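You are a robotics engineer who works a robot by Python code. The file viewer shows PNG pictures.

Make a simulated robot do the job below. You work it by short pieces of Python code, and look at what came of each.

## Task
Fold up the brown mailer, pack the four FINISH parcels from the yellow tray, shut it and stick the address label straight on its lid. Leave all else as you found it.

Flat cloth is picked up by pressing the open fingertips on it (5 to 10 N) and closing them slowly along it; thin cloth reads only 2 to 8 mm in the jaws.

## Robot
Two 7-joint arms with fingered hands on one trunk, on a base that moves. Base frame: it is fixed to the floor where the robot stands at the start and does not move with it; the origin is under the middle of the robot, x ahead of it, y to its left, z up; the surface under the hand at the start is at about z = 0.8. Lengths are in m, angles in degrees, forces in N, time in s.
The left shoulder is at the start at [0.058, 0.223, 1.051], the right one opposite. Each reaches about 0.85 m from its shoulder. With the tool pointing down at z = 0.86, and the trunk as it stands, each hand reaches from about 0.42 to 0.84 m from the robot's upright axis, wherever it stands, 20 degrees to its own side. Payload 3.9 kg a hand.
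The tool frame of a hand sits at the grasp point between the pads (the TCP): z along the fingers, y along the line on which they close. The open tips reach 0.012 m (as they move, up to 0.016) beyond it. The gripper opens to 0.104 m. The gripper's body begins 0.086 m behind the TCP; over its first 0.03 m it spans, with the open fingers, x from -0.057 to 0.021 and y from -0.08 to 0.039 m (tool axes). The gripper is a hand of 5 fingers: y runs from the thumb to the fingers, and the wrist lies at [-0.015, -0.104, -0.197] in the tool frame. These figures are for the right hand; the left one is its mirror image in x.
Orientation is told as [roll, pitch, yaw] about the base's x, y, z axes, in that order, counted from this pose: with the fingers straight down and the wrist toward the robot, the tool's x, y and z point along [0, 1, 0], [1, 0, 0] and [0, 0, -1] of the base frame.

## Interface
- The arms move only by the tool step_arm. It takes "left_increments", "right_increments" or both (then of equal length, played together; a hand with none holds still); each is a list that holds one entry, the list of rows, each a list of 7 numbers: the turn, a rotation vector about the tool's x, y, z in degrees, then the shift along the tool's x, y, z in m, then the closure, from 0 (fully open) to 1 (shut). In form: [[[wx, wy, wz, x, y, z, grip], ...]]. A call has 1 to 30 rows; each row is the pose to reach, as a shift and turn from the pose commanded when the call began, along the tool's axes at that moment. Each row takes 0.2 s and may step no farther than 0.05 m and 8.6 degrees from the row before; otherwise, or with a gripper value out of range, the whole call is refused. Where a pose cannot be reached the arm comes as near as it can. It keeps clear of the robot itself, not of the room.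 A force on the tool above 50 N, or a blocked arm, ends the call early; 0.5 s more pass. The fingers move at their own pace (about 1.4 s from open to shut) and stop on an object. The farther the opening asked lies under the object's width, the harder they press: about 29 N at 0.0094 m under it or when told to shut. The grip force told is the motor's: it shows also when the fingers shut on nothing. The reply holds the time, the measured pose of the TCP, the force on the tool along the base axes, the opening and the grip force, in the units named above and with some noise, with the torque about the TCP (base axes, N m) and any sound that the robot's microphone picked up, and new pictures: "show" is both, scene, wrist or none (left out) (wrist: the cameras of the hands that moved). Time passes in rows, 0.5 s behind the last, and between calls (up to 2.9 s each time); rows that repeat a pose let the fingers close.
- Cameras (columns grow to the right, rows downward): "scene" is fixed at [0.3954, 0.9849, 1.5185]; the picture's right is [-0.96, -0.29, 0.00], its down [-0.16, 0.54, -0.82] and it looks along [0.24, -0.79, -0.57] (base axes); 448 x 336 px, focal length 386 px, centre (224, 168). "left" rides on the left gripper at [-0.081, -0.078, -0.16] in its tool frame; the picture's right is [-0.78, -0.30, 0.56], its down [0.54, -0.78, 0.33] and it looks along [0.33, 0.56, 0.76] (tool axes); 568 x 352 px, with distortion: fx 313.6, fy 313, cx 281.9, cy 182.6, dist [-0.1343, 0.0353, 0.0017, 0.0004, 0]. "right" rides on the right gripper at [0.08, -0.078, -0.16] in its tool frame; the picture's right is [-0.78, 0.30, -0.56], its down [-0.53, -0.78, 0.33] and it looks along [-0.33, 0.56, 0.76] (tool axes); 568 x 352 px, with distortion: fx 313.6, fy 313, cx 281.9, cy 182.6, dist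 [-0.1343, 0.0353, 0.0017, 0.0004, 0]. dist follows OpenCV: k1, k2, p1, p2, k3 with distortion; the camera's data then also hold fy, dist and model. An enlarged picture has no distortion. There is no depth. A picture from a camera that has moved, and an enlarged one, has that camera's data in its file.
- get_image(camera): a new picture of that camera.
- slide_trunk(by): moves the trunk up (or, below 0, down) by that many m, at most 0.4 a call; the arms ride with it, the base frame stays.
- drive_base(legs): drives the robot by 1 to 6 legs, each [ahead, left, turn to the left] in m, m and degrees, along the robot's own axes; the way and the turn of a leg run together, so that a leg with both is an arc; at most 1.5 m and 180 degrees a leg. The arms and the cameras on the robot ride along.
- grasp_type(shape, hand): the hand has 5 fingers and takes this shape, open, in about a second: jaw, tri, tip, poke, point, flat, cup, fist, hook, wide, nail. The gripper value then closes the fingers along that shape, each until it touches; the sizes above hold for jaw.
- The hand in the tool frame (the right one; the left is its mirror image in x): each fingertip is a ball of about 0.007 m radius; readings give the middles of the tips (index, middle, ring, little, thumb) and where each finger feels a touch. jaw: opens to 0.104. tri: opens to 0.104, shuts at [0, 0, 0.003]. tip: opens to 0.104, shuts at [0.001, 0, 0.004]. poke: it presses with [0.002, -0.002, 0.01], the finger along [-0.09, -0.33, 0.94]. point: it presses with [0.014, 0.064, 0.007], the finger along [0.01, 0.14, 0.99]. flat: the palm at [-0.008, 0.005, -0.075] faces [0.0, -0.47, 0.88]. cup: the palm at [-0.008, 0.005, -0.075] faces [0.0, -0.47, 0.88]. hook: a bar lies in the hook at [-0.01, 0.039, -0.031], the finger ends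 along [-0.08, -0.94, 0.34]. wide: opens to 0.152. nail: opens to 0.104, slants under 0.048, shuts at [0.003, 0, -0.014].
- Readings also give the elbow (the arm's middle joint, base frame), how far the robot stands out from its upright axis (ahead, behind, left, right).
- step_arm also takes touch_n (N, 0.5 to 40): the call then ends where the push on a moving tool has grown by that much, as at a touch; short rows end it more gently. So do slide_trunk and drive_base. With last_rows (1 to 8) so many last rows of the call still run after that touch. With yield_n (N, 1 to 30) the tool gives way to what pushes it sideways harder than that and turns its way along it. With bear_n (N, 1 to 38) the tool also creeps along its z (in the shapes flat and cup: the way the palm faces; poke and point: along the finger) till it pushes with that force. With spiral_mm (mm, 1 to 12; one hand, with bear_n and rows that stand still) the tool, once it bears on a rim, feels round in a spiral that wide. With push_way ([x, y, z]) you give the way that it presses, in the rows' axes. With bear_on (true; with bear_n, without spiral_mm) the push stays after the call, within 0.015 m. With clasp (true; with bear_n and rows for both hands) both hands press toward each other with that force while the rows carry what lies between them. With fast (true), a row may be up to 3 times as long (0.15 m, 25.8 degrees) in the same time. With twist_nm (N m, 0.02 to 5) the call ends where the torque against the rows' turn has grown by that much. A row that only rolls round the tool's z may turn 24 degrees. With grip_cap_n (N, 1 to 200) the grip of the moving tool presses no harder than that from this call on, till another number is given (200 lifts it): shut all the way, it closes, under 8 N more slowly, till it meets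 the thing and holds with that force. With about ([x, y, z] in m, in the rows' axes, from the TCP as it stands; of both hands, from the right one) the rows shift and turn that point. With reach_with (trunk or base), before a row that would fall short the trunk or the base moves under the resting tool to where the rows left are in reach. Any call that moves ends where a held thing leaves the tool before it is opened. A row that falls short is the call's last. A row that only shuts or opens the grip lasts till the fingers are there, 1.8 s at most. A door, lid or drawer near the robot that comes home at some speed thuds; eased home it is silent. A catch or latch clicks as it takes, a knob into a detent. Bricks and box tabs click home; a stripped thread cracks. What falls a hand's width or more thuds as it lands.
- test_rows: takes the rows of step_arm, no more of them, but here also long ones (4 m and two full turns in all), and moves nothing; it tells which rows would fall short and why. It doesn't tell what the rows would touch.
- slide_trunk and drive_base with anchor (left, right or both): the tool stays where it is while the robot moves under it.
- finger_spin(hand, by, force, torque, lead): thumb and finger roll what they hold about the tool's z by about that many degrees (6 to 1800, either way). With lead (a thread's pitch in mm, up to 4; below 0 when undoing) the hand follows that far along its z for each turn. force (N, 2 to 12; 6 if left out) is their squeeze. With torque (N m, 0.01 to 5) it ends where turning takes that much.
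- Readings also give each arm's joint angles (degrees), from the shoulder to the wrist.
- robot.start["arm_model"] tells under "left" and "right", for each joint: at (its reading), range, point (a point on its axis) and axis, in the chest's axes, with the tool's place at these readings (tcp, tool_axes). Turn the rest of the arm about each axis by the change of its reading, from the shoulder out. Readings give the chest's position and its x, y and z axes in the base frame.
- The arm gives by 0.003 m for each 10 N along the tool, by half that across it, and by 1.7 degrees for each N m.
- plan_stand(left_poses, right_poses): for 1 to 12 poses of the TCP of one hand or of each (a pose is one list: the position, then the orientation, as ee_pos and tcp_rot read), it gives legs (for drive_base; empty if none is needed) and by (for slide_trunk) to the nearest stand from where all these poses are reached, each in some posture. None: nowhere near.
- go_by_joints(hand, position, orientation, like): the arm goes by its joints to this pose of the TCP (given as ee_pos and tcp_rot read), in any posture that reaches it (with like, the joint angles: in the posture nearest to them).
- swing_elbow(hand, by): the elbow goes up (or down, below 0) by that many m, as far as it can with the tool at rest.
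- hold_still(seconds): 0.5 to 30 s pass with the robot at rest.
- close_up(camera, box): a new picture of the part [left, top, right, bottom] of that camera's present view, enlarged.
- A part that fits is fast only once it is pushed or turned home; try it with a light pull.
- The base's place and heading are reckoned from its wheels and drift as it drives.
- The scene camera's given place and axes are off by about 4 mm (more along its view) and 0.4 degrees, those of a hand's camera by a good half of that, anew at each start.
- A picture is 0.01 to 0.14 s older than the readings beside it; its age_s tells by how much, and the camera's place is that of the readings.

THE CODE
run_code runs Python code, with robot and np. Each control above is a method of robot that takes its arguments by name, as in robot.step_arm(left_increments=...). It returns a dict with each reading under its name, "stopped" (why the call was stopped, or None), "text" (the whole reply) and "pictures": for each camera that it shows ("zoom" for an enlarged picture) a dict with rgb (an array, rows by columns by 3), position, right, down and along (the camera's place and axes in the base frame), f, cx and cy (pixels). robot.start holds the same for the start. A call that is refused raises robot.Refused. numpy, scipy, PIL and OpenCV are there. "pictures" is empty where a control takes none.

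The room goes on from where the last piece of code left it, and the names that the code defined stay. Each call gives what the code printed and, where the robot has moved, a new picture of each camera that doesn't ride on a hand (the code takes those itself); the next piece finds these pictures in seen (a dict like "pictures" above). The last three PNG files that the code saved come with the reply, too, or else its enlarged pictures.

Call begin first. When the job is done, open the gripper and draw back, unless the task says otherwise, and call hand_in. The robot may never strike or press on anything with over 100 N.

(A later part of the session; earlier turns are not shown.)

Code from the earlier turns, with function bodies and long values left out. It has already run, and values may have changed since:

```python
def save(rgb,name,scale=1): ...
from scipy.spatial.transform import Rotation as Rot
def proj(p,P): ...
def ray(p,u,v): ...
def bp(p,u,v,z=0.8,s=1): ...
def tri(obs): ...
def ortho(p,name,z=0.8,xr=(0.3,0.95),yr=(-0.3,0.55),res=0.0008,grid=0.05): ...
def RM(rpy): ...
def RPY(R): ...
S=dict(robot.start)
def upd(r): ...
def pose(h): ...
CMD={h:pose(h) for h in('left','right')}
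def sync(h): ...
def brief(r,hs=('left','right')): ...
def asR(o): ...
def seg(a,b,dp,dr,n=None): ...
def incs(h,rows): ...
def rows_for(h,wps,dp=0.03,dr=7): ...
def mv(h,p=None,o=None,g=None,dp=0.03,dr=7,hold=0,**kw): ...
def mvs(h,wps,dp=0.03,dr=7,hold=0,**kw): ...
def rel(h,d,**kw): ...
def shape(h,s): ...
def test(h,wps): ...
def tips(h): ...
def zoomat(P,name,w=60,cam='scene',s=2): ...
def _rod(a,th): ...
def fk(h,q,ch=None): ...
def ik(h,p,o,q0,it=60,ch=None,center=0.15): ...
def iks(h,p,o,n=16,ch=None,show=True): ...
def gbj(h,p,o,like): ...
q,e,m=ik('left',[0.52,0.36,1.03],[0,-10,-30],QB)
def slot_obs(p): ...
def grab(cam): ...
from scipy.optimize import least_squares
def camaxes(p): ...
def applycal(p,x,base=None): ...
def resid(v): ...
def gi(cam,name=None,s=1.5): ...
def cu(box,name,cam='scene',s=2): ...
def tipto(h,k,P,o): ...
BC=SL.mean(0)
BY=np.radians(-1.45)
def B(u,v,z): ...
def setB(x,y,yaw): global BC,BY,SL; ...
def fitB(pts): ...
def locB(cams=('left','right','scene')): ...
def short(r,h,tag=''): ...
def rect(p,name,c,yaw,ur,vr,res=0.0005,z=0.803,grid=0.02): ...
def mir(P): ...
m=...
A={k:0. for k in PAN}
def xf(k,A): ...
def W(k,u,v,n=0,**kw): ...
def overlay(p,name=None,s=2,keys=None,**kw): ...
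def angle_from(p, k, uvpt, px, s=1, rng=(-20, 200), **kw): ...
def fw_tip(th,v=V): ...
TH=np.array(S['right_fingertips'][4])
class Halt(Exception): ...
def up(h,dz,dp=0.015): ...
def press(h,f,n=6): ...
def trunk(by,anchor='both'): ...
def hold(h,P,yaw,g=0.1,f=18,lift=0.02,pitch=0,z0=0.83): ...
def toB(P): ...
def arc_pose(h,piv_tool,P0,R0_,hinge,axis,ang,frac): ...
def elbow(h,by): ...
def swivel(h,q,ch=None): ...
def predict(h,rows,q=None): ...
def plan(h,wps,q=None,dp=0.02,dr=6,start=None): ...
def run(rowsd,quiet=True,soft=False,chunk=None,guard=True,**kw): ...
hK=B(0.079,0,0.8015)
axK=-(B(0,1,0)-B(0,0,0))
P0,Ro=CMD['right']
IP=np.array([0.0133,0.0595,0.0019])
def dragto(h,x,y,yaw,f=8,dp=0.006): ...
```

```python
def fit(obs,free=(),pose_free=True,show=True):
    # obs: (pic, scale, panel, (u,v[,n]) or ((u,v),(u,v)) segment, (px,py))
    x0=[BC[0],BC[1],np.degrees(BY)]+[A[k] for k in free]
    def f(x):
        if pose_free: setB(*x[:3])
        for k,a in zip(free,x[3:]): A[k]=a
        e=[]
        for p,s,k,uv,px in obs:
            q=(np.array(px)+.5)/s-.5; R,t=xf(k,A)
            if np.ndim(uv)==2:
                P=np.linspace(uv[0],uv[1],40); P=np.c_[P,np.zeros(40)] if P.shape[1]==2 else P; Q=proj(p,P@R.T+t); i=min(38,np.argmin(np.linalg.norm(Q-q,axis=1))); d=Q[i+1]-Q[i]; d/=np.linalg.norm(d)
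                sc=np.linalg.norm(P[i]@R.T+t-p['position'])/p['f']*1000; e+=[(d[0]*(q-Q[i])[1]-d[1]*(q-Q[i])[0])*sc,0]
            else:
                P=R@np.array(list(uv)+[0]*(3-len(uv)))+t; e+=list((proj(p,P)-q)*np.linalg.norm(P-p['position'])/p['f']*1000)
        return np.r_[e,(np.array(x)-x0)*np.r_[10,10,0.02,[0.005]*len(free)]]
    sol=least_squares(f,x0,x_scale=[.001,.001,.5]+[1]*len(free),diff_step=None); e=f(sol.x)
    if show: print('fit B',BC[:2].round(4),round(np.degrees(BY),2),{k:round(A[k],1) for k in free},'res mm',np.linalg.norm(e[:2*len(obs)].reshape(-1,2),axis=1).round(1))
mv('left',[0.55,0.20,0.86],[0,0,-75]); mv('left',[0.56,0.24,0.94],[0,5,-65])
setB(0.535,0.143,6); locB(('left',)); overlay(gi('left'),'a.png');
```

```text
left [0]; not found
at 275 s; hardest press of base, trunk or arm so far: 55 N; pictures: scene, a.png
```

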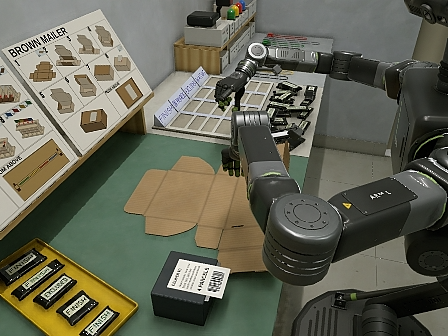

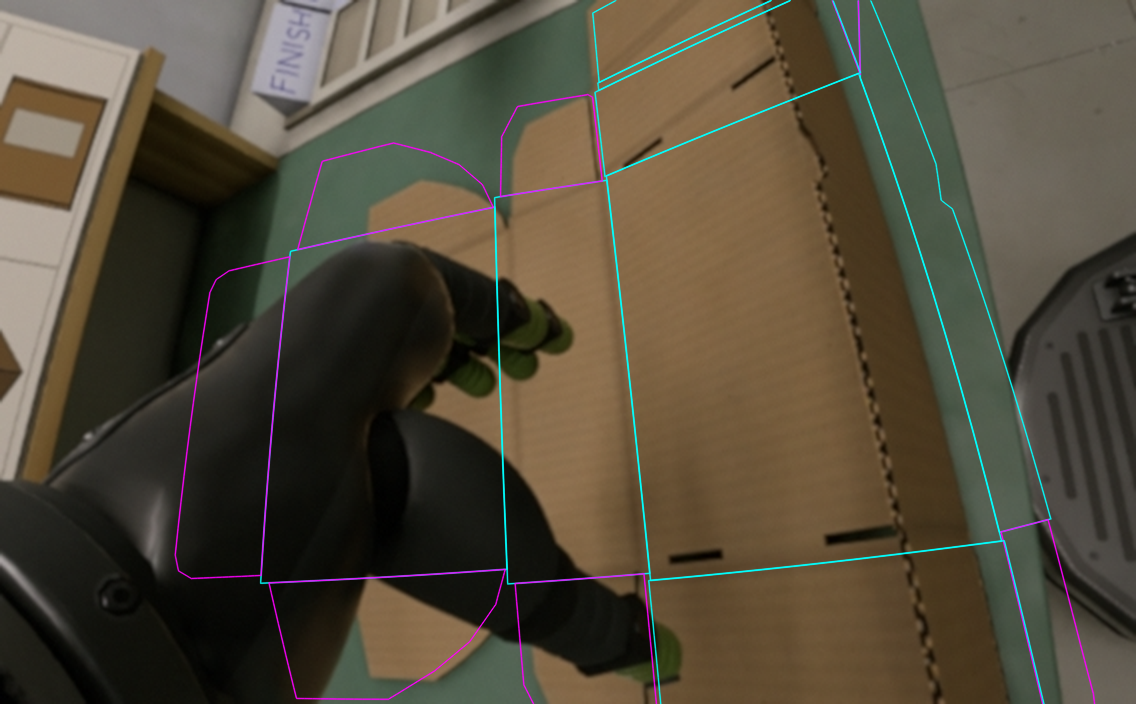

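```python
p=gi('left'); A['K']=0;A['lid']=0
fit([(p,2,'K',(.079,-.12),(601,181)),(p,2,'K',(.153,-.1125),(507,229)),(p,2,'eKR',(.083,-.194),(586,99)),(p,2,'K',(.079,.12),(642,577)),(p,2,'wL',(.279,.176),(370,674))])
A['K']=23;A['lid']=-4
yw=np.degrees(BY)
mv('left',B(-0.005,0.0,0.90),[0,0,-87+yw],0.0,dp=0.015)
r=mv('left',B(-0.02,0.0,0.816),dp=0.005,touch_n=3); short(r,'left')
locB(('left',)); overlay(gi('left'),'a.png');
```

```text
fit B [0.54   0.1437] 5.45 {} res mm [0.2 1.3 1.3 3.  2.6]
 l [0.5196, 0.1411, 0.8152] F [0.7, -0.3, 0.9] None  
left [3]; not found
at 282 s; hardest press of base, trunk or arm so far: 55 N; pictures: scene, a.png
```

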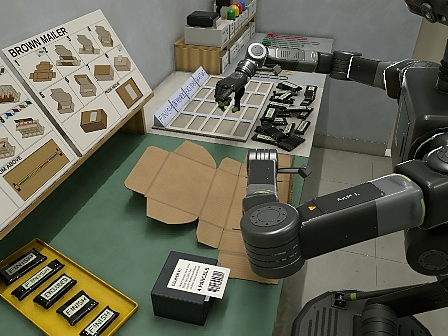

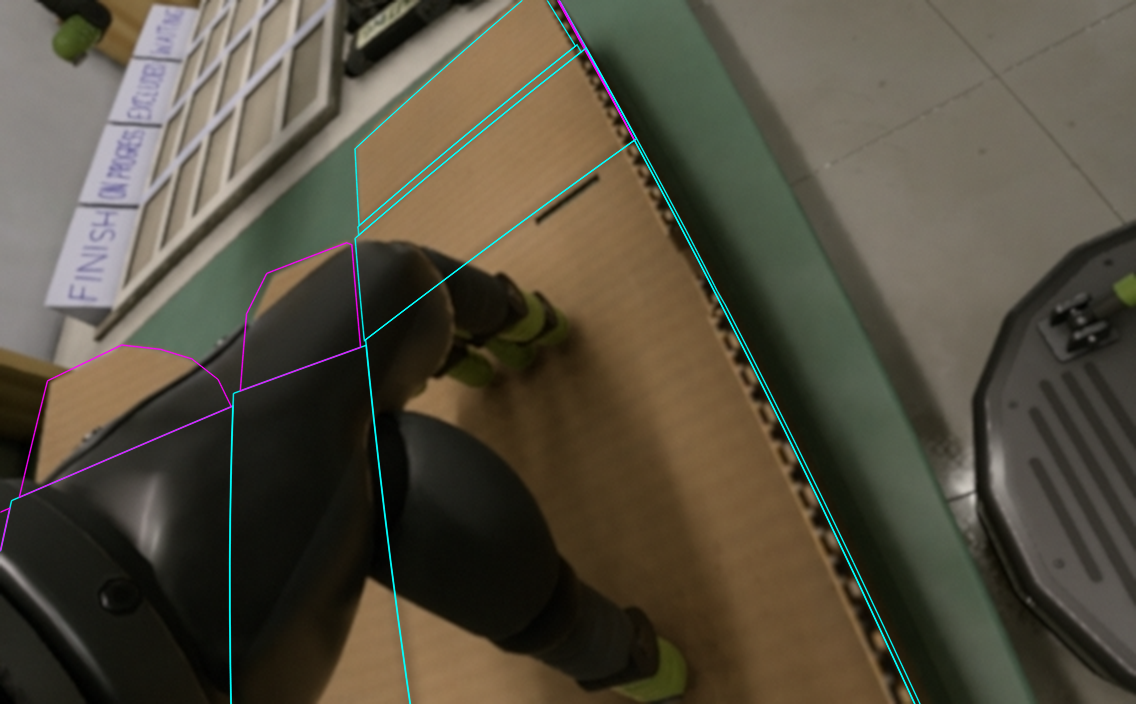

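```python
A['F']=85
r=mv('left',[0.478,0.139,0.8172],[0,0,-86],dp=0.008,dr=2,touch_n=3); short(r,'left')
r=mv('left',[0.437,0.139,0.8172],[0,0,-88],dp=0.006,dr=2,touch_n=3); short(r,'left')
r=mv('left',[0.475,0.139,0.8175],dp=0.008,hold=2); 
setB(0.503,0.141,0); locB(('left',)); overlay(gi('left'),'a.png');overlay(gi('right'),'b.png');
```

```text
l [0.4773, 0.1385, 0.8152] F [0.2, 0.2, -0.1] None  
 l [0.4368, 0.1383, 0.816] F [1.7, 0.1, -0.2] None  
left []; not found
at 287 s; hardest press of base, trunk or arm so far: 55 N; pictures: scene, a.png, b.png
```

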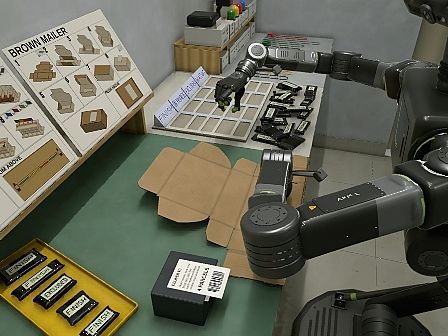

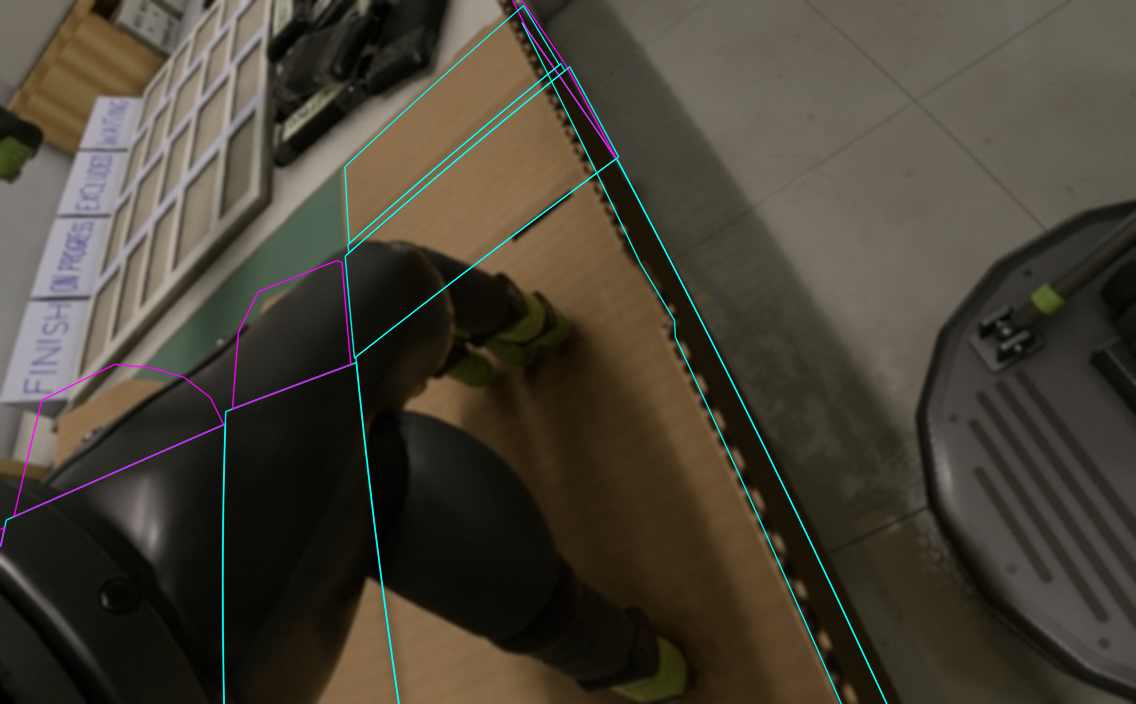

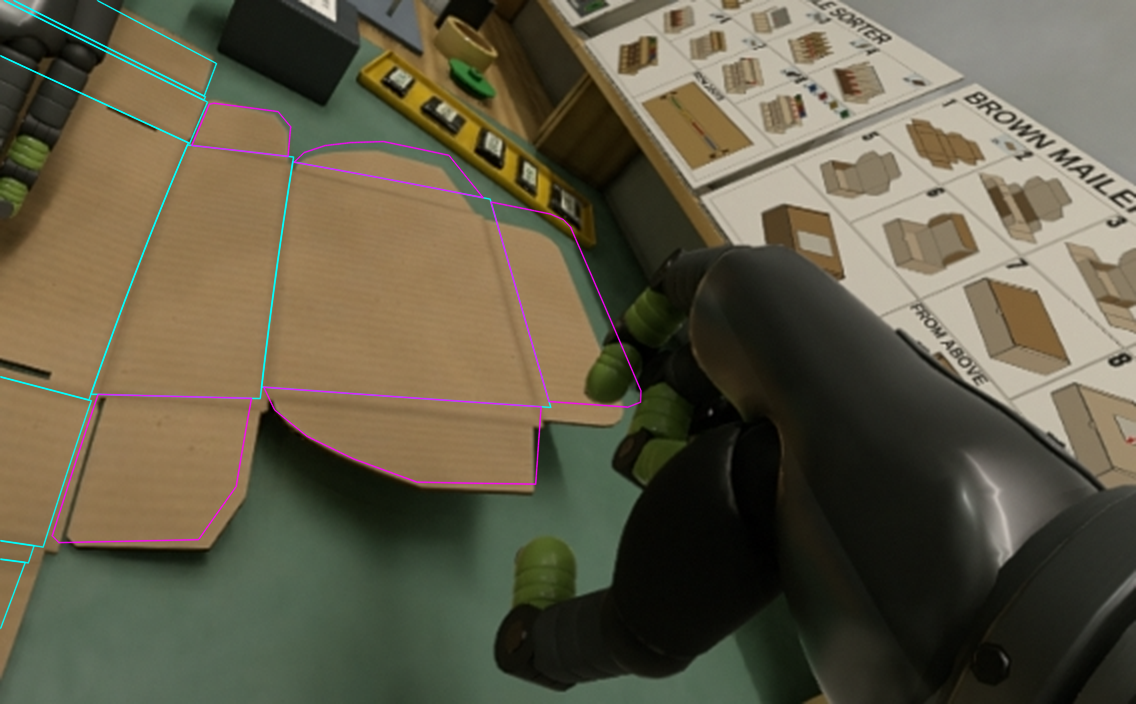

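```python
setB(0.507,0.140,0.3)
mv('left',[0.515,0.139,0.8175],dp=0.01)
plan('left',[([0.525,0.16,0.92],[0,0,-80]),(B(0.005,0.238,0.92),[0,0,-12]),(B(0,0.238,0.815),[0,0,-12])])
mvs('left',[([0.525,0.15,0.92],[0,0,-80]),(B(0.01,0.238,0.92),[0,0,-12])],dp=0.015)
print(S['left_elbow'],S['left_joint angles'])
p=gi('left'); overlay(p,'a.png');
```

```text
plan left err 0.0000 margin 3 at 18/24 [79, 77, -77, 141, 55, -69, 58] elbow zmin 1.068 wrist zmin 1.012 end q [63, 75, -82, 138, 35, -61, 63] elbow [0.26 0.67 1.07]
[0.2726, 0.6782, 1.1234] [95.7, 75.6, -92.0, 140.0, 58.3, -67.4, 58.7]
at 296 s; hardest press of base, trunk or arm so far: 55 N; pictures: scene, a.png
```

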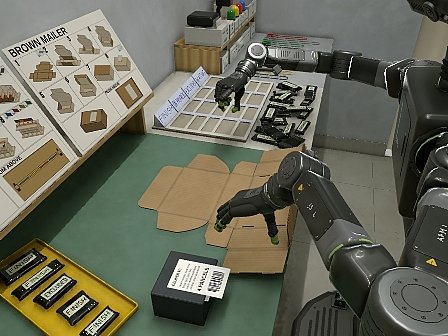

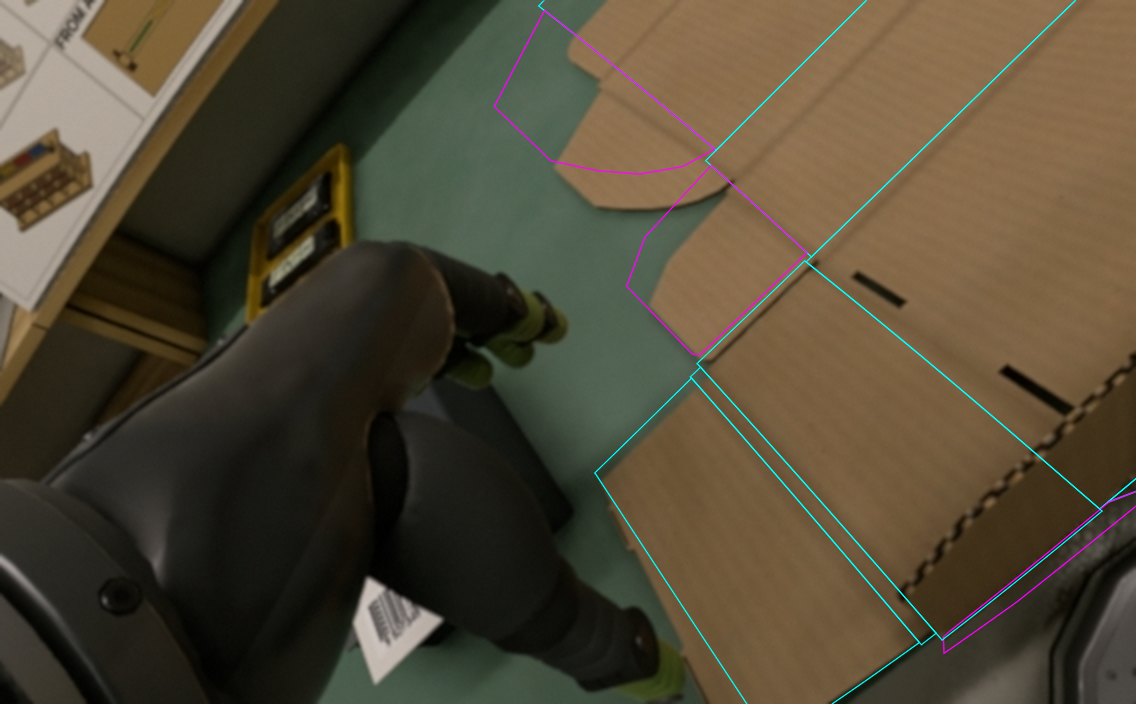

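```python
print('disp corner',bp(p,572,517,0.8,2))
setB(0.502,0.140,0.3)
mv('left',B(0.0,0.232,0.885),dp=0.01)
r=mv('left',B(0.0,0.232,0.825),dp=0.005,touch_n=4); short(r,'left')
r=mv('left',B(0.0,0.232,0.805),dp=0.004,touch_n=5); short(r,'left')
press('left',22,8)
locB(('left',)); overlay(gi('left'),'a.png')
mv('right',[0.62,-0.12,1.03],[0,-20,75],0)
q,e,m=ik('right',[0.62,-0.12,1.03],[0,-20,75],[82,43,-83,62,-35,78,90]); print(q.round(),e,m)
```

```text
disp corner [0.56964777 0.4387905  0.8       ]
GUARD left err 0.0000 margin 2 elbow z 2.000 [ 85.  76. -90. 142.  49. -66.  63.]
Traceback (most recent call last):
  File "code55", line 4, in <module>
    mv('left',B(0.0,0.232,0.885),dp=0.01)
    ~~^^^^^^^^^^^^^^^^^^^^^^^^^^^^^^^^^^^
  File "code6", line 47, in mv
    return run({h:rows},**kw)
  File "code45", line 26, in run
    i=int(np.argmin([x[2] for x in o])); print('GUARD',h,'err %.4f margin %.0f elbow z %.3f'%(e,m,ez),o[i][0].round()); raise Halt()
                                                                                                                        ^^^^^^^^^^^^
Halt
at 296 s; hardest press of base, trunk or arm so far: 55 N; pictures: none, as the robot has not moved
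```

```python
def drive(a,l=0,t=0,**kw):
    r=upd(robot.drive_base(legs=[[a,l,t]],**kw)); sync('left');sync('right'); print('drive',r['stopped'],S['robot x, y, heading'],S['left_elbow'],S['right_elbow']); return r
drive(-0.04,anchor='both')
mv('left',B(0.0,0.232,0.885),dp=0.01)
r=mv('left',B(0.0,0.232,0.825),dp=0.005,touch_n=4); short(r,'left')
r=mv('left',B(0.0,0.232,0.805),dp=0.004,touch_n=5); short(r,'left')
press('left',22,8)
locB(('left',)); overlay(gi('left'),'a.png')
mv('right',[0.60,-0.12,1.03],[0,-20,75],0)
q,e,m=ik('right',[0.60,-0.12,1.03],[0,-20,75],[82,43,-83,62,-35,78,90]); print(q.round(),e,m)
```

```text
drive None [0.0929, 0.1486, -0.0] [0.2514, 0.6694, 1.1316] [0.355, -0.3116, 1.0637]
 l [0.5004, 0.3726, 0.8258] F [-0.3, -0.6, -0.1] None  
 l [0.5, 0.3717, 0.8141] F [-0.5, 0.1, 0.9] [None, [0.0093, 0.0615, 0.0121], None, None, None] stopped in row 5 (left hand): the force on the tool changed by as much as was asked; the commanded pose now lies on the row's line, as far along as the tool got 
press l [0.5015, 0.3724, 0.8114] F [-3.03, 0.63, 17.21] [None, [0.009, 0.0603, 0.0109], None, None, [-0.0001, -0.0609, 0.0077]]  
left [0]; not found
[ 98.  64. -82.  84. -42.  68. 120.] 2.7755575615628914e-17 47.19280385311751
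at 307 s; hardest press of base, trunk or arm so far: 55 N; pictures: scene, a.png
```

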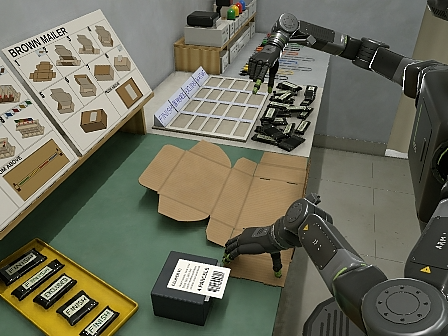

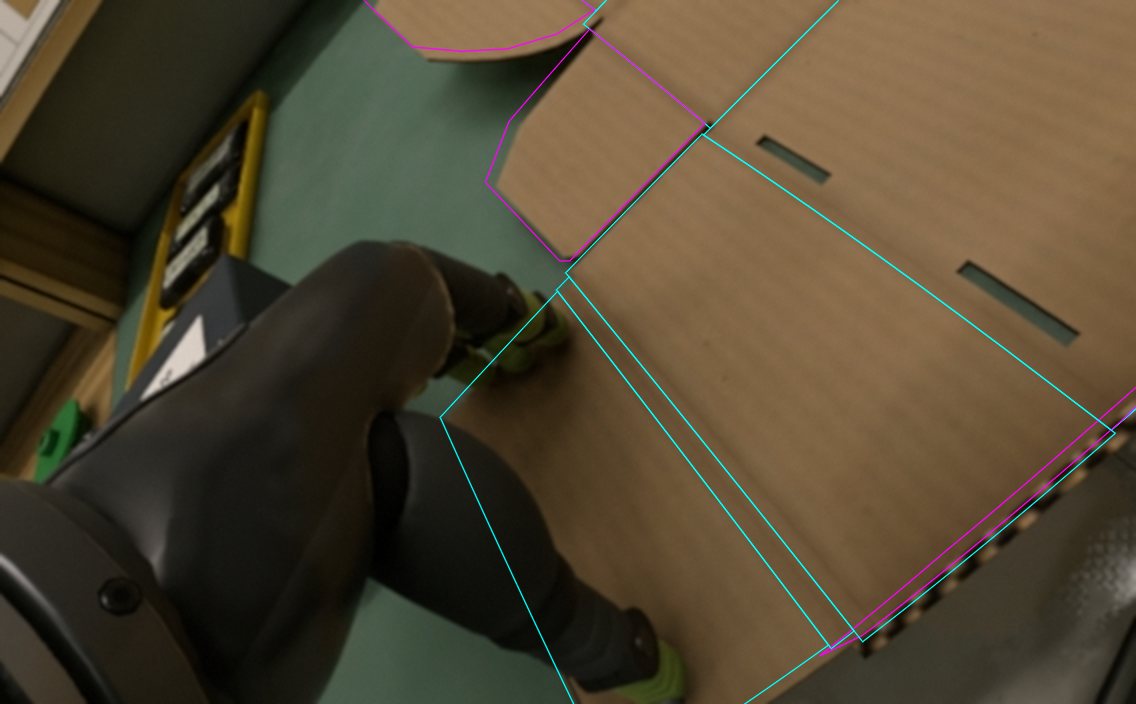

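```python
gbj('right',[0.60,-0.12,1.03],[0,-20,75],q)
shape('right','point'); print(S['right_fingertips'],S['left_wrist_force'])
IP=np.array(S['right_fingertips'][0])
o=[0,-25,80]
mv('right',tipto('right',IP,B(0.18,-0.20,0.93),o),o,hold=2); print(S['right_elbow'],S['right_joint angles'])
pR=gi('right'); pL=gi('left'); overlay(pR,'a.png');
```

```text
t=314 stop=None
 R p=[0.6, -0.1198, 1.03] r=[-0.3, -20.0, 75.3] F=[0.1, 0.6, -0.3] op=0.1015 gf=0.0
  | left_touch: [-, [0.0088, 0.0621, 0.0118], -, -, [-0.0043, -0.0636, 0.0081]]
  | hardest press of base, trunk or arm so far: 55 N
  | stops so far: 1
[97.2, 64.3, -80.8, 84.3, -42.6, 68.3, 119.9] [0.2885, -0.3682, 1.1238]
[[0.0141, 0.0659, -0.001], [-0.0097, -0.0076, -0.0527], [-0.0252, -0.0099, -0.0593], [-0.0372, -0.0107, -0.0625], [0.018, 0.0331, -0.0265]] [-4.2, 2.6, 22.2]
[0.3701, -0.2986, 1.0618] [82.4, 44.7, -78.9, 48.6, -35.8, 76.0, 92.8]
at 319 s; hardest press of base, trunk or arm so far: 55 N; pictures: scene, a.png
```

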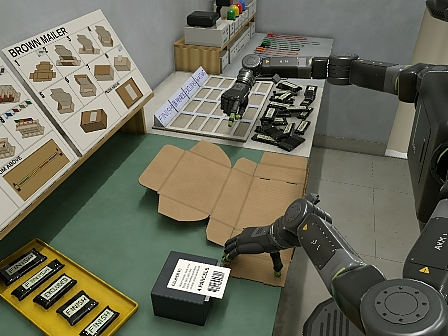

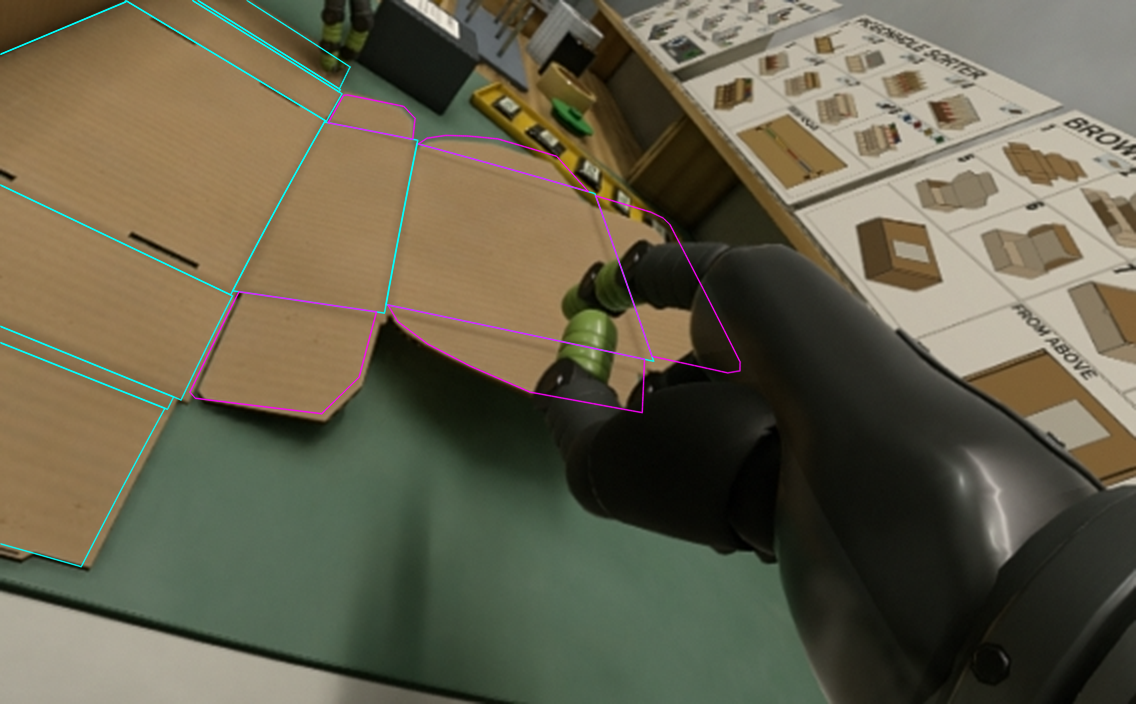

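```python
A['K']=21.5;A['lid']=-3
DF=np.array([0.01,0.33,0.94]); DF/=np.linalg.norm(DF)
def bw_pose(th,wR=20):
    yaw=np.interp(th,[20,70,100,130],[82,95,95,86]); oo=[0,-25,yaw]; d=RM(oo)@DF
    kw=dict(K=th,lid=-1,wR=wR)
    E=W('wR',0.195,-0.162,**kw); t=W('wR',0.222,-0.176,**kw)-W('wR',0.175,-0.148,**kw); n=W('wR',0.195,-0.162,1,**kw)-E
    m=np.cross(d,t); m/=np.linalg.norm(m); m*=np.sign(m@n)
    a=E+0.021*d-0.0095*m
    b=W('wR',0.190,-0.134,-0.0095,**kw)
    w=np.clip((th-70)/30,0,1)
    return tipto('right',IP,a*(1-w)+b*w,oo),oo
P1,o1=bw_pose(21.5,12)
print(P1, P1+RM(o1)@IP)
plan('right',[(P1+[0,-0.045,0.01],o1),(P1+[0,-0.03,-0.012],o1),(P1+[0,0,-0.012],o1)]+[bw_pose(t) for t in range(30,131,10)])
mv('right',P1+[0,-0.045,0.01],o1,dp=0.02)
r=mvs('right',[(P1+[0,-0.03,-0.012],o1),(P1+[0,0,-0.012],o1)],dp=0.005,touch_n=2.5); short(r,'right')
for th in (28,40,55,70):
    r=mv('right',*bw_pose(th),dp=0.006,dr=3,hold=2); short(r,'right',th); print('    L',r['left_mean force'],S['right_elbow'])
A['K']=68; A['wR']=20; overlay(gi('right'),'a.png'); overlay(gi('left'),'b.png');
```

```text
[ 0.69339445 -0.07276198  0.80255512] [ 0.68727211 -0.01211397  0.83131197]
plan right err 0.0000 margin 25 at 6/24 [74, 31, -77, 27, -36, 81, 77] elbow zmin 1.007 wrist zmin 0.925 end q [69, 66, -78, 98, -40, 54, 99] elbow [ 0.26 -0.37  1.05]
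 r [0.6929, -0.073, 0.791] F [0.7, 0.2, -0.6] None  
28 r [0.6848, -0.0712, 0.8194] F [0.26, -0.3, -0.27] [[0.0132, 0.0674, -0.0046], None, None, None, None]  
    L [-3.28, 2.65, 22.9] [0.386, -0.2595, 1.0236]
40 r [0.6739, -0.0702, 0.839] F [-0.46, -0.36, 0.5] None  
    L [-3.91, 2.17, 23.13] [0.3873, -0.268, 1.0329]
55 r [0.6532, -0.0687, 0.8563] F [0.2, 0.27, -0.08] None  
    L [-4.33, 2.92, 23.19] [0.377, -0.28, 1.0381]
70 r [0.6325, -0.064, 0.8695] F [-0.06, -0.08, -0.3] None  
    L [-4.35, 2.96, 23.07] [0.3679, -0.2926, 1.0459]
at 332 s; hardest press of base, trunk or arm so far: 55 N; pictures: scene, a.png, b.png
```

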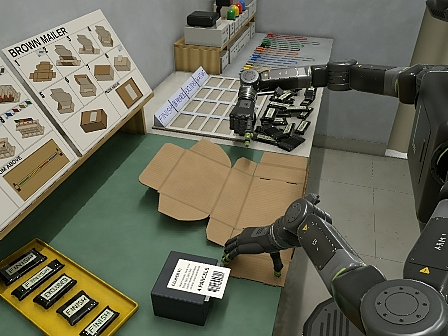

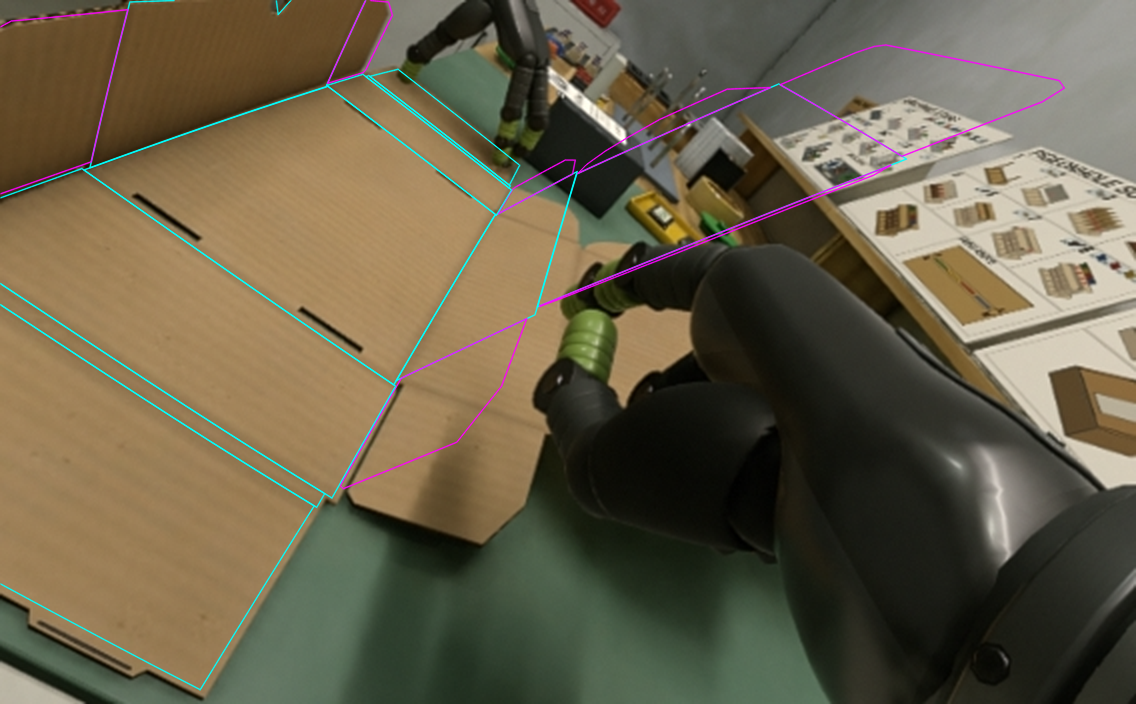

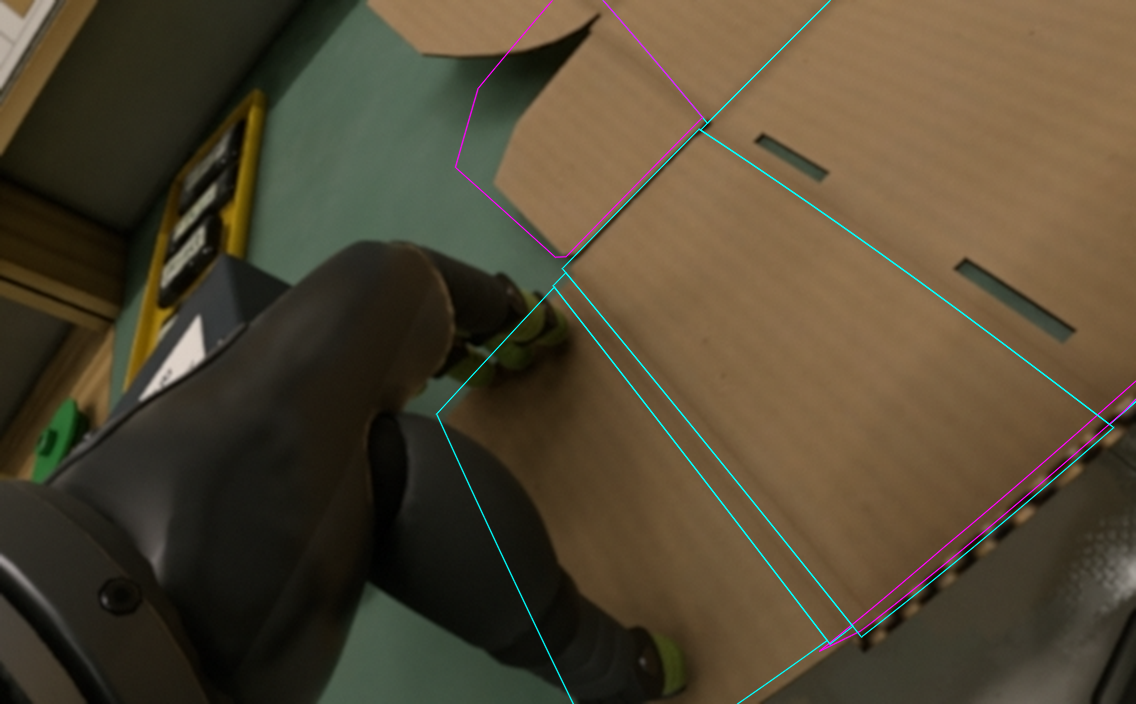

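```python
A['K']=21.5; A['wR']=12
mv('right',tipto('right',IP,B(0.17,-0.22,0.93),[0,-25,82]),[0,-25,82])
up('left',0.11,0.012)
mv('left',B(0.0,0.01,0.95),[0,0,-82],0.05)
mv('left',B(-0.005,0.01,0.89),dp=0.012)
r=mv('left',B(-0.036,0.01,0.82),dp=0.006,touch_n=3); short(r,'left')
r=mv('left',B(-0.036,0.01,0.805),dp=0.004,touch_n=5); short(r,'left')
press('left',22,8)
pR=gi('right'); overlay(pR,'a.png');
```

```text
l [0.4687, 0.1506, 0.8165] F [0.4, 0.7, 0.9] [None, [0.0156, 0.0592, 0.012], None, None, None] stopped in row 13 (left hand): the force on the tool changed by as much as was asked; the commanded pose now lies on the row's line, as far along as the tool got 
 l [0.4687, 0.1504, 0.8166] F [0.9, -0.1, 1.6] [None, [0.0158, 0.0592, 0.0114], None, None, None] stopped in row 3 (left hand): the force on the tool changed by as much as was asked; the commanded pose now lies on the row's line, as far along as the tool got 
press l [0.4691, 0.1485, 0.8135] F [-1.49, 3.98, 19.12] [None, [0.0132, 0.0572, 0.012], None, None, [-0.0001, -0.0577, 0.0087]]
at 352 s; hardest press of base, trunk or arm so far: 55 N; pictures: scene, a.png
```

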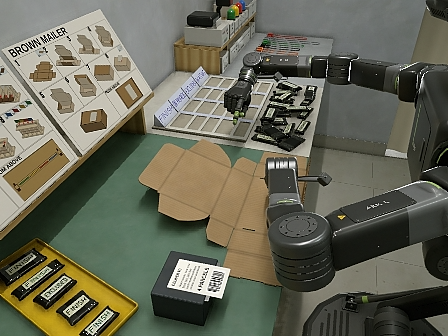

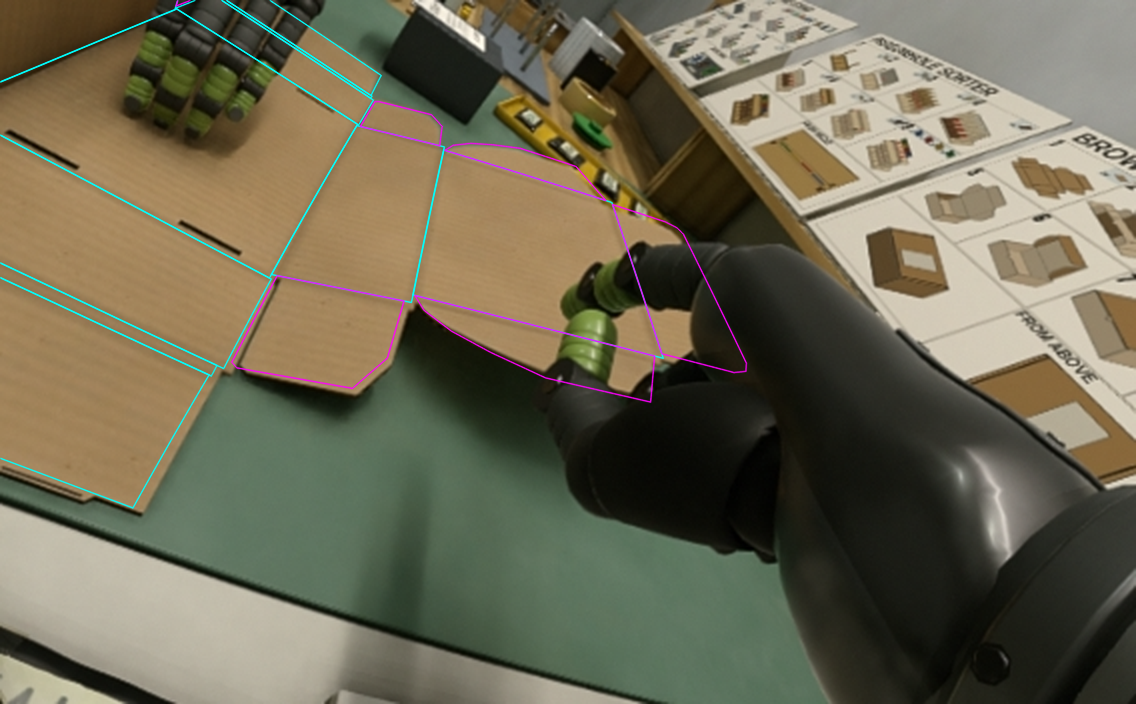

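```python
fit([(pR,2,'base',(-.042,-.1166),(42,149)),(pR,2,'base',(.042,-.1166),(210,237)),(pR,2,'base',(.042,.1166),(316,100)),(pR,2,'IR',(.074,-.274),(142,513)),(pR,2,'eKR',(.135,-.195),(357,393)),(pR,2,'lid',(.153,-.1125),(417,301))],free=('K',))
def bw_pose(th,wR=20,ov=0.030):
    yaw=np.interp(th,[20,70,100,130],[82,95,95,86]); oo=[0,-27,yaw]; d=RM(oo)@DF
    kw=dict(K=th,lid=-1,wR=wR)
    E=W('wR',0.192,-0.160,**kw); t=W('wR',0.222,-0.176,**kw)-W('wR',0.175,-0.148,**kw); n=W('wR',0.192,-0.160,1,**kw)-E
    m=np.cross(d,t); m/=np.linalg.norm(m); m*=np.sign(m@n)
    a=E+ov*d-0.009*m
    b=W('wR',0.186,-0.130,-0.0095,**kw)
    w=np.clip((th-70)/30,0,1)
    return tipto('right',IP,a*(1-w)+b*w,oo),oo
P1,o1=bw_pose(A['K'],14); print(P1+RM(o1)@IP)
mv('right',P1+[0,-0.045,0.012],o1,dp=0.02)
r=mvs('right',[(P1+[0,-0.03,-0.006],o1),(P1+[0,0,-0.006],o1)],dp=0.005,touch_n=2.5); short(r,'right')
for th in (26,32,40,50,60,70):
    r=mv('right',*bw_pose(th),dp=0.006,dr=3,hold=2); short(r,'right',th); print('    L',r['left_mean force'],S['right_elbow'])
    if th>30 and not r.get('right_touch'): break
A['K']=th-3; A['wR']=20; overlay(gi('right'),'a.png');
```

```text
fit B [0.5033 0.1392] 0.76 {'K': np.float64(19.4)} res mm [0.4 0.4 1.1 0.5 0.4 1.1]
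[ 0.68972986 -0.00164908  0.82201264]
 r [0.6963, -0.0619, 0.785] F [-0.3, 0.0, -1.1] None  
26 r [0.6901, -0.0603, 0.8073] F [-0.57, -1.1, -0.92] [[0.0145, 0.0645, -0.0257], None, None, None, None]  
    L [-2.26, 7.24, 21.87] [0.3919, -0.2485, 1.0119]
32 r [0.6843, -0.0605, 0.8179] F [0.21, -0.86, -1.3] [[0.0155, 0.0662, -0.0265], None, None, None, None]  
    L [-2.48, 7.02, 22.39] [0.3863, -0.2546, 1.017]
40 r [0.6741, -0.0605, 0.8286] F [0.71, -0.81, -1.28] [[0.0152, 0.0665, -0.0207], None, None, None, None]  
    L [-3.31, 6.81, 22.72] [0.3851, -0.2617, 1.0233]
50 r [0.6625, -0.0592, 0.8405] F [0.8, -1.22, -1.74] [[0.014, 0.0675, -0.0039], None, None, None, None]  
    L [-2.65, 7.58, 22.59] [0.382, -0.2717, 1.0279]
60 r [0.6505, -0.0569, 0.8512] F [0.31, -0.44, 0.1] None  
    L [-2.1, 6.6, 22.23] [0.3781, -0.274, 1.0344]
at 363 s; hardest press of base, trunk or arm so far: 55 N; pictures: scene, a.png
```

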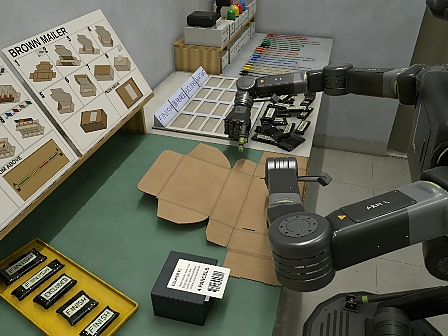

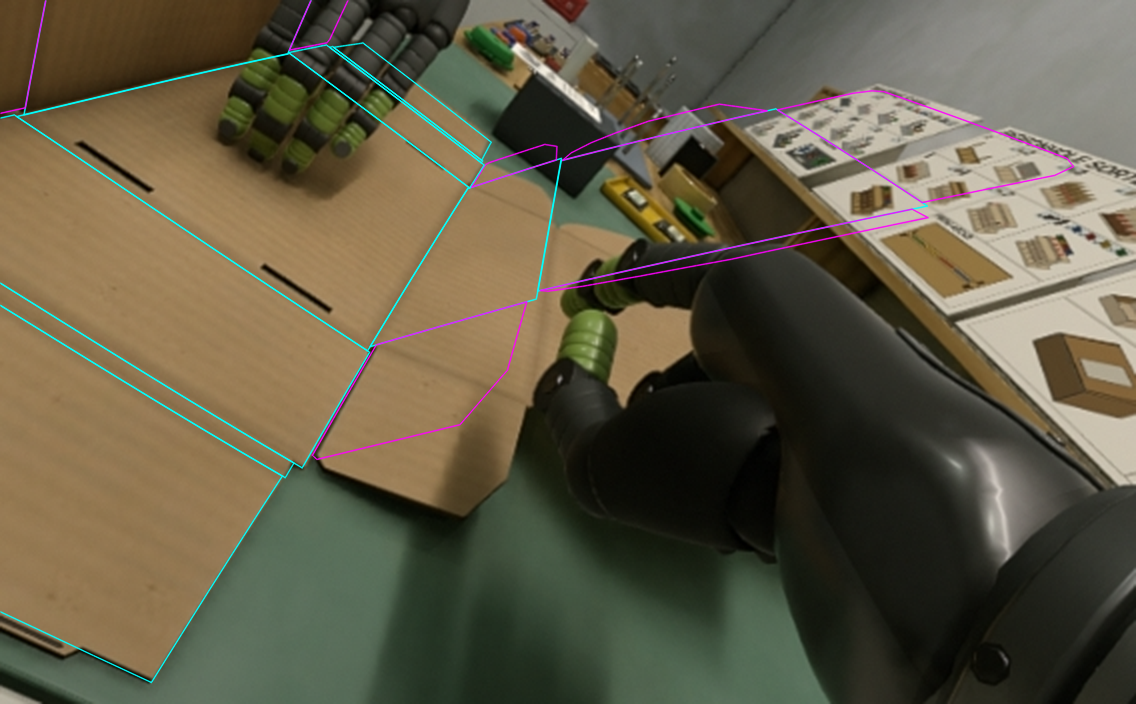

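```python
A['K']=20; A['wR']=25
mv('right',tipto('right',IP,B(0.2,-0.2,0.97),[0,-27,70]),[0,-27,70])
drive(0.05,anchor='both'); press('left',20,4)
o=[0,-30,62]
mv('right',tipto('right',IP,B(0.30,-0.17,0.94),o),o,hold=2); print(S['right_elbow'],S['right_joint angles'])
pR=gi('right'); overlay(pR,'a.png'); pz=zoomat(B(0.25,-0.05,0.86),None,130); overlay(pz,'b.png');
```

```text
drive None [0.1437, 0.1414, -0.1] [0.442, 0.5559, 1.0589] [0.3549, -0.3555, 1.0759]
press l [0.4691, 0.1499, 0.8132] F [-0.68, 6.04, 20.51] [None, [0.0139, 0.0585, 0.0112], None, None, [-0.0019, -0.0588, 0.0087]]  
[0.4169, -0.2967, 1.0525] [78.9, 44.7, -75.8, 57.1, -36.9, 52.2, 103.2]
at 370 s; hardest press of base, trunk or arm so far: 55 N; pictures: scene, a.png, b.png
```

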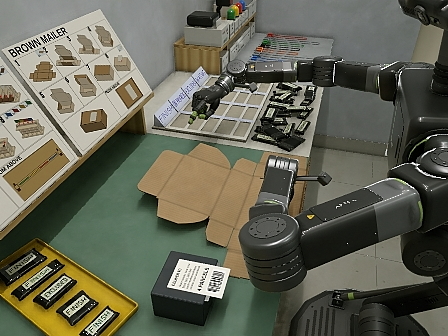

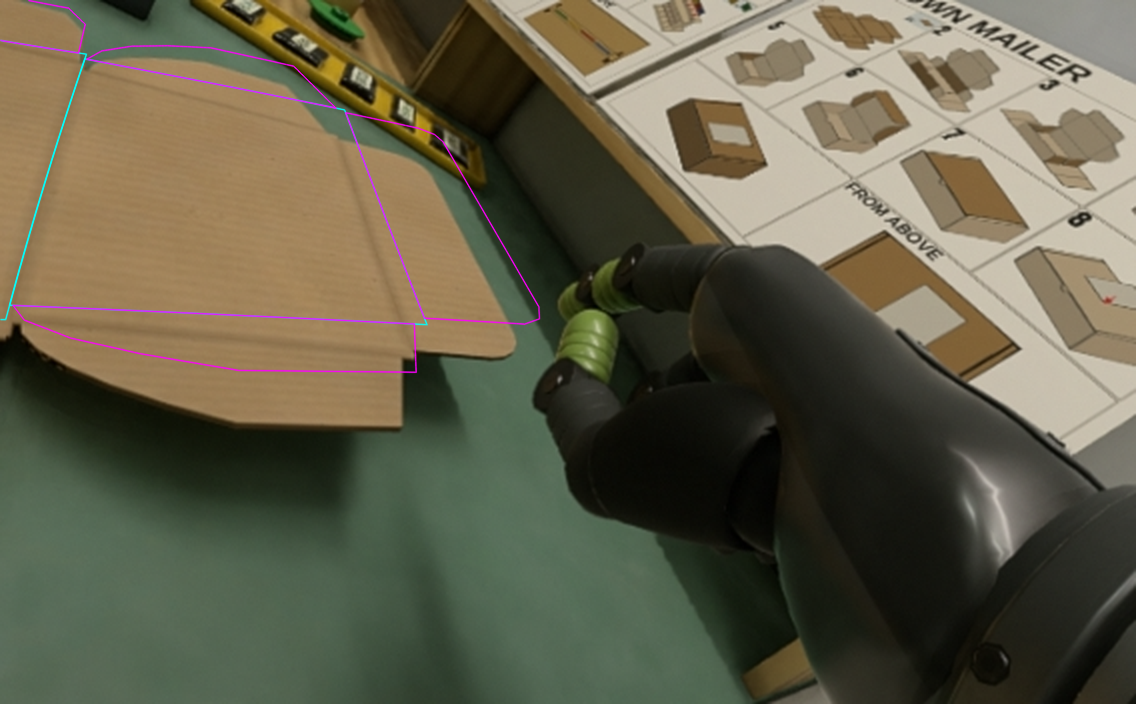

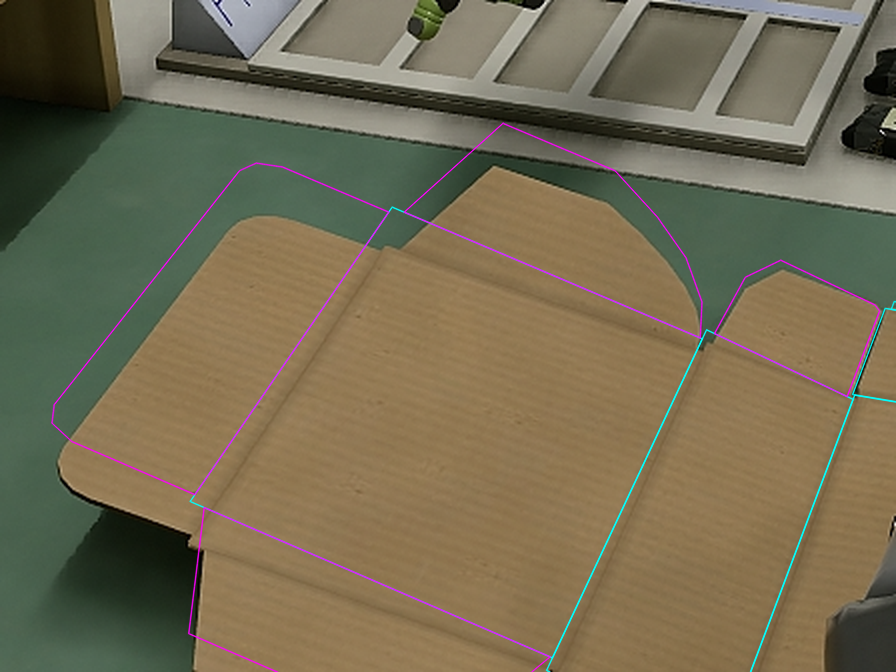

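```python
fit([(pR,2,'lid',(.307,-.1125),(414,357)),(pR,2,'wR',(.279,-.176),(401,428)),(pR,2,'wR',(.222,-.176),(237,425)),(pR,2,'lid',(.153,-.1125),(20,323)),(pR,2,'T',(.371,-.103),(512,354)),
 (pz,2,'lid',(.307,-.1125),(384,247)),(pz,2,'wR',(.279,-.176),(493,166)),(pz,2,'lid',(.307,.1125),(190,541)),(pz,2,'K',(.079,-.12),(853,398)),(pz,2,'T',(.371,-.103),(247,216))],free=('K','lid','wR','T'))
def bw_pose(th,lid=3,ov=0.028,u=0.338):
    yaw=np.interp(th,[15,70,100,130],[62,88,95,88]); oo=[0,-30,yaw]; d=RM(oo)@DF
    kw=dict(K=th,lid=lid,T=0)
    E=W('T',u,-0.108,**kw); t=W('T',u+0.01,-0.108,**kw)-E; n=W('T',u,-0.108,1,**kw)-E
    m=np.cross(d,t); m/=np.linalg.norm(m); m*=np.sign(m@n)
    a=E+ov*d-0.009*m
    b=W('T',u-0.012,-0.085,-0.0095,**kw)
    w=np.clip((th-70)/30,0,1)
    return tipto('right',IP,a*(1-w)+b*w,oo),oo
P1,o1=bw_pose(A['K'],A['lid']); print(P1+RM(o1)@IP)
plan('right',[(P1+[0,-0.04,0.012],o1),(P1+[0,-0.025,-0.006],o1),(P1+[0,0,-0.006],o1)]+[bw_pose(t) for t in range(20,131,10)])
```

```text
fit B [0.5018 0.1374] 1.39 {'K': np.float64(13.2), 'lid': np.float64(-0.8), 'wR': np.float64(16.9), 'T': np.float64(-2.8)} res mm [1.5 0.2 0.3 4.1 1.7 1.7 2.9 1.5 0.3 1.1]
[0.84718962 0.04984328 0.83406829]
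plan right err 0.0000 margin 12 at 45/46 [77, 84, -80, 132, -36, 43, 109] elbow zmin 0.997 wrist zmin 0.913 end q [77, 84, -80, 132, -36, 43, 109] elbow [ 0.23 -0.41  1.1 ]
at 370 s; hardest press of base, trunk or arm so far: 55 N; pictures: none, as the robot has not moved
```

```python
mv('right',P1+[0.0,-0.04,0.04],o1,dp=0.02)
r=mvs('right',[(P1+[0,-0.04,0.008],o1),(P1+[0,-0.025,-0.006],o1),(P1+[0,0,-0.006],o1)],dp=0.005,touch_n=2.5); short(r,'right')
if not r['stopped']:
  for th in (18,24,32,40,50,60,70,80,90,100):
    r=mv('right',*bw_pose(th),dp=0.008,dr=3,hold=2); short(r,'right',th); print('    L',r['left_mean force'],S['right_elbow'])
    if th>20 and not r.get('right_touch'): break
  A['K']=th; A['lid']=0
overlay(gi('right'),'a.png');
```

```text
r [0.8329, -0.0052, 0.7938] F [-0.1, -0.2, 0.4] None  
18 r [0.825, -0.0061, 0.832] F [0.44, -0.02, -0.42] [[0.0182, 0.0614, -0.0331], None, None, None, None]  
    L [-0.86, 4.53, 20.9] [0.457, -0.2174, 1.0153]
24 r [0.8183, -0.0065, 0.8568] F [-0.13, -0.84, -0.6] [[0.0182, 0.0618, -0.0329], None, None, None, None]  
    L [-1.01, 5.02, 20.75] [0.4583, -0.2252, 1.0245]
32 r [0.8038, -0.0072, 0.889] F [0.01, -0.52, -0.41] [[0.0193, 0.0608, -0.0334], None, None, None, None]  
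    L [-1.36, 5.0, 20.15] [0.4572, -0.2395, 1.0404]
40 r [0.7839, -0.0053, 0.9189] F [0.45, -0.88, -0.44] [[0.0191, 0.0613, -0.0331], None, None, None, None]  
    L [-1.05, 4.99, 20.75] [0.4491, -0.2544, 1.0533]
50 r [0.7558, -0.0054, 0.9491] F [0.83, -0.91, -0.61] [[0.0197, 0.0605, -0.0315], None, None, None, None]  
    L [-0.46, 4.38, 20.5] [0.4391, -0.2749, 1.0643]
60 r [0.7217, -0.005, 0.9745] F [0.73, -0.7, -0.66] [[0.0198, 0.0585, -0.0303], None, None, None, None]  
    L [-0.65, 4.73, 19.71] [0.4265, -0.2883, 1.0763]
70 r [0.6838, -0.0027, 0.9932] F [1.01, -0.19, -0.73] [[0.0212, 0.0578, -0.0309], None, None, None, None]  
    L [-0.74, 4.39, 19.85] [0.4118, -0.3061, 1.0828]
80 r [0.6412, -0.0019, 1.0068] F [0.71, 0.38, -0.16] [[0.0201, 0.0571, -0.0289], None, None, None, None]  
    L [-0.32, 4.5, 19.33] [0.3882, -0.3296, 1.0881]
90 r [0.5997, -0.0012, 1.0121] F [0.68, 0.17, -0.55] [[0.0195, 0.0612, 0.0005], None, None, None, None]  
    L [0.08, 4.52, 19.85] [0.3662, -0.3481, 1.0931]
100 r [0.5593, -0.0018, 1.0118] F [1.01, 0.03, -0.14] [[0.0197, 0.0617, 0.0016], None, None, None, None]  
    L [0.12, 4.15, 19.59] [0.3454, -0.362, 1.0956]
at 397 s; hardest press of base, trunk or arm so far: 55 N; pictures: scene, a.png
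```

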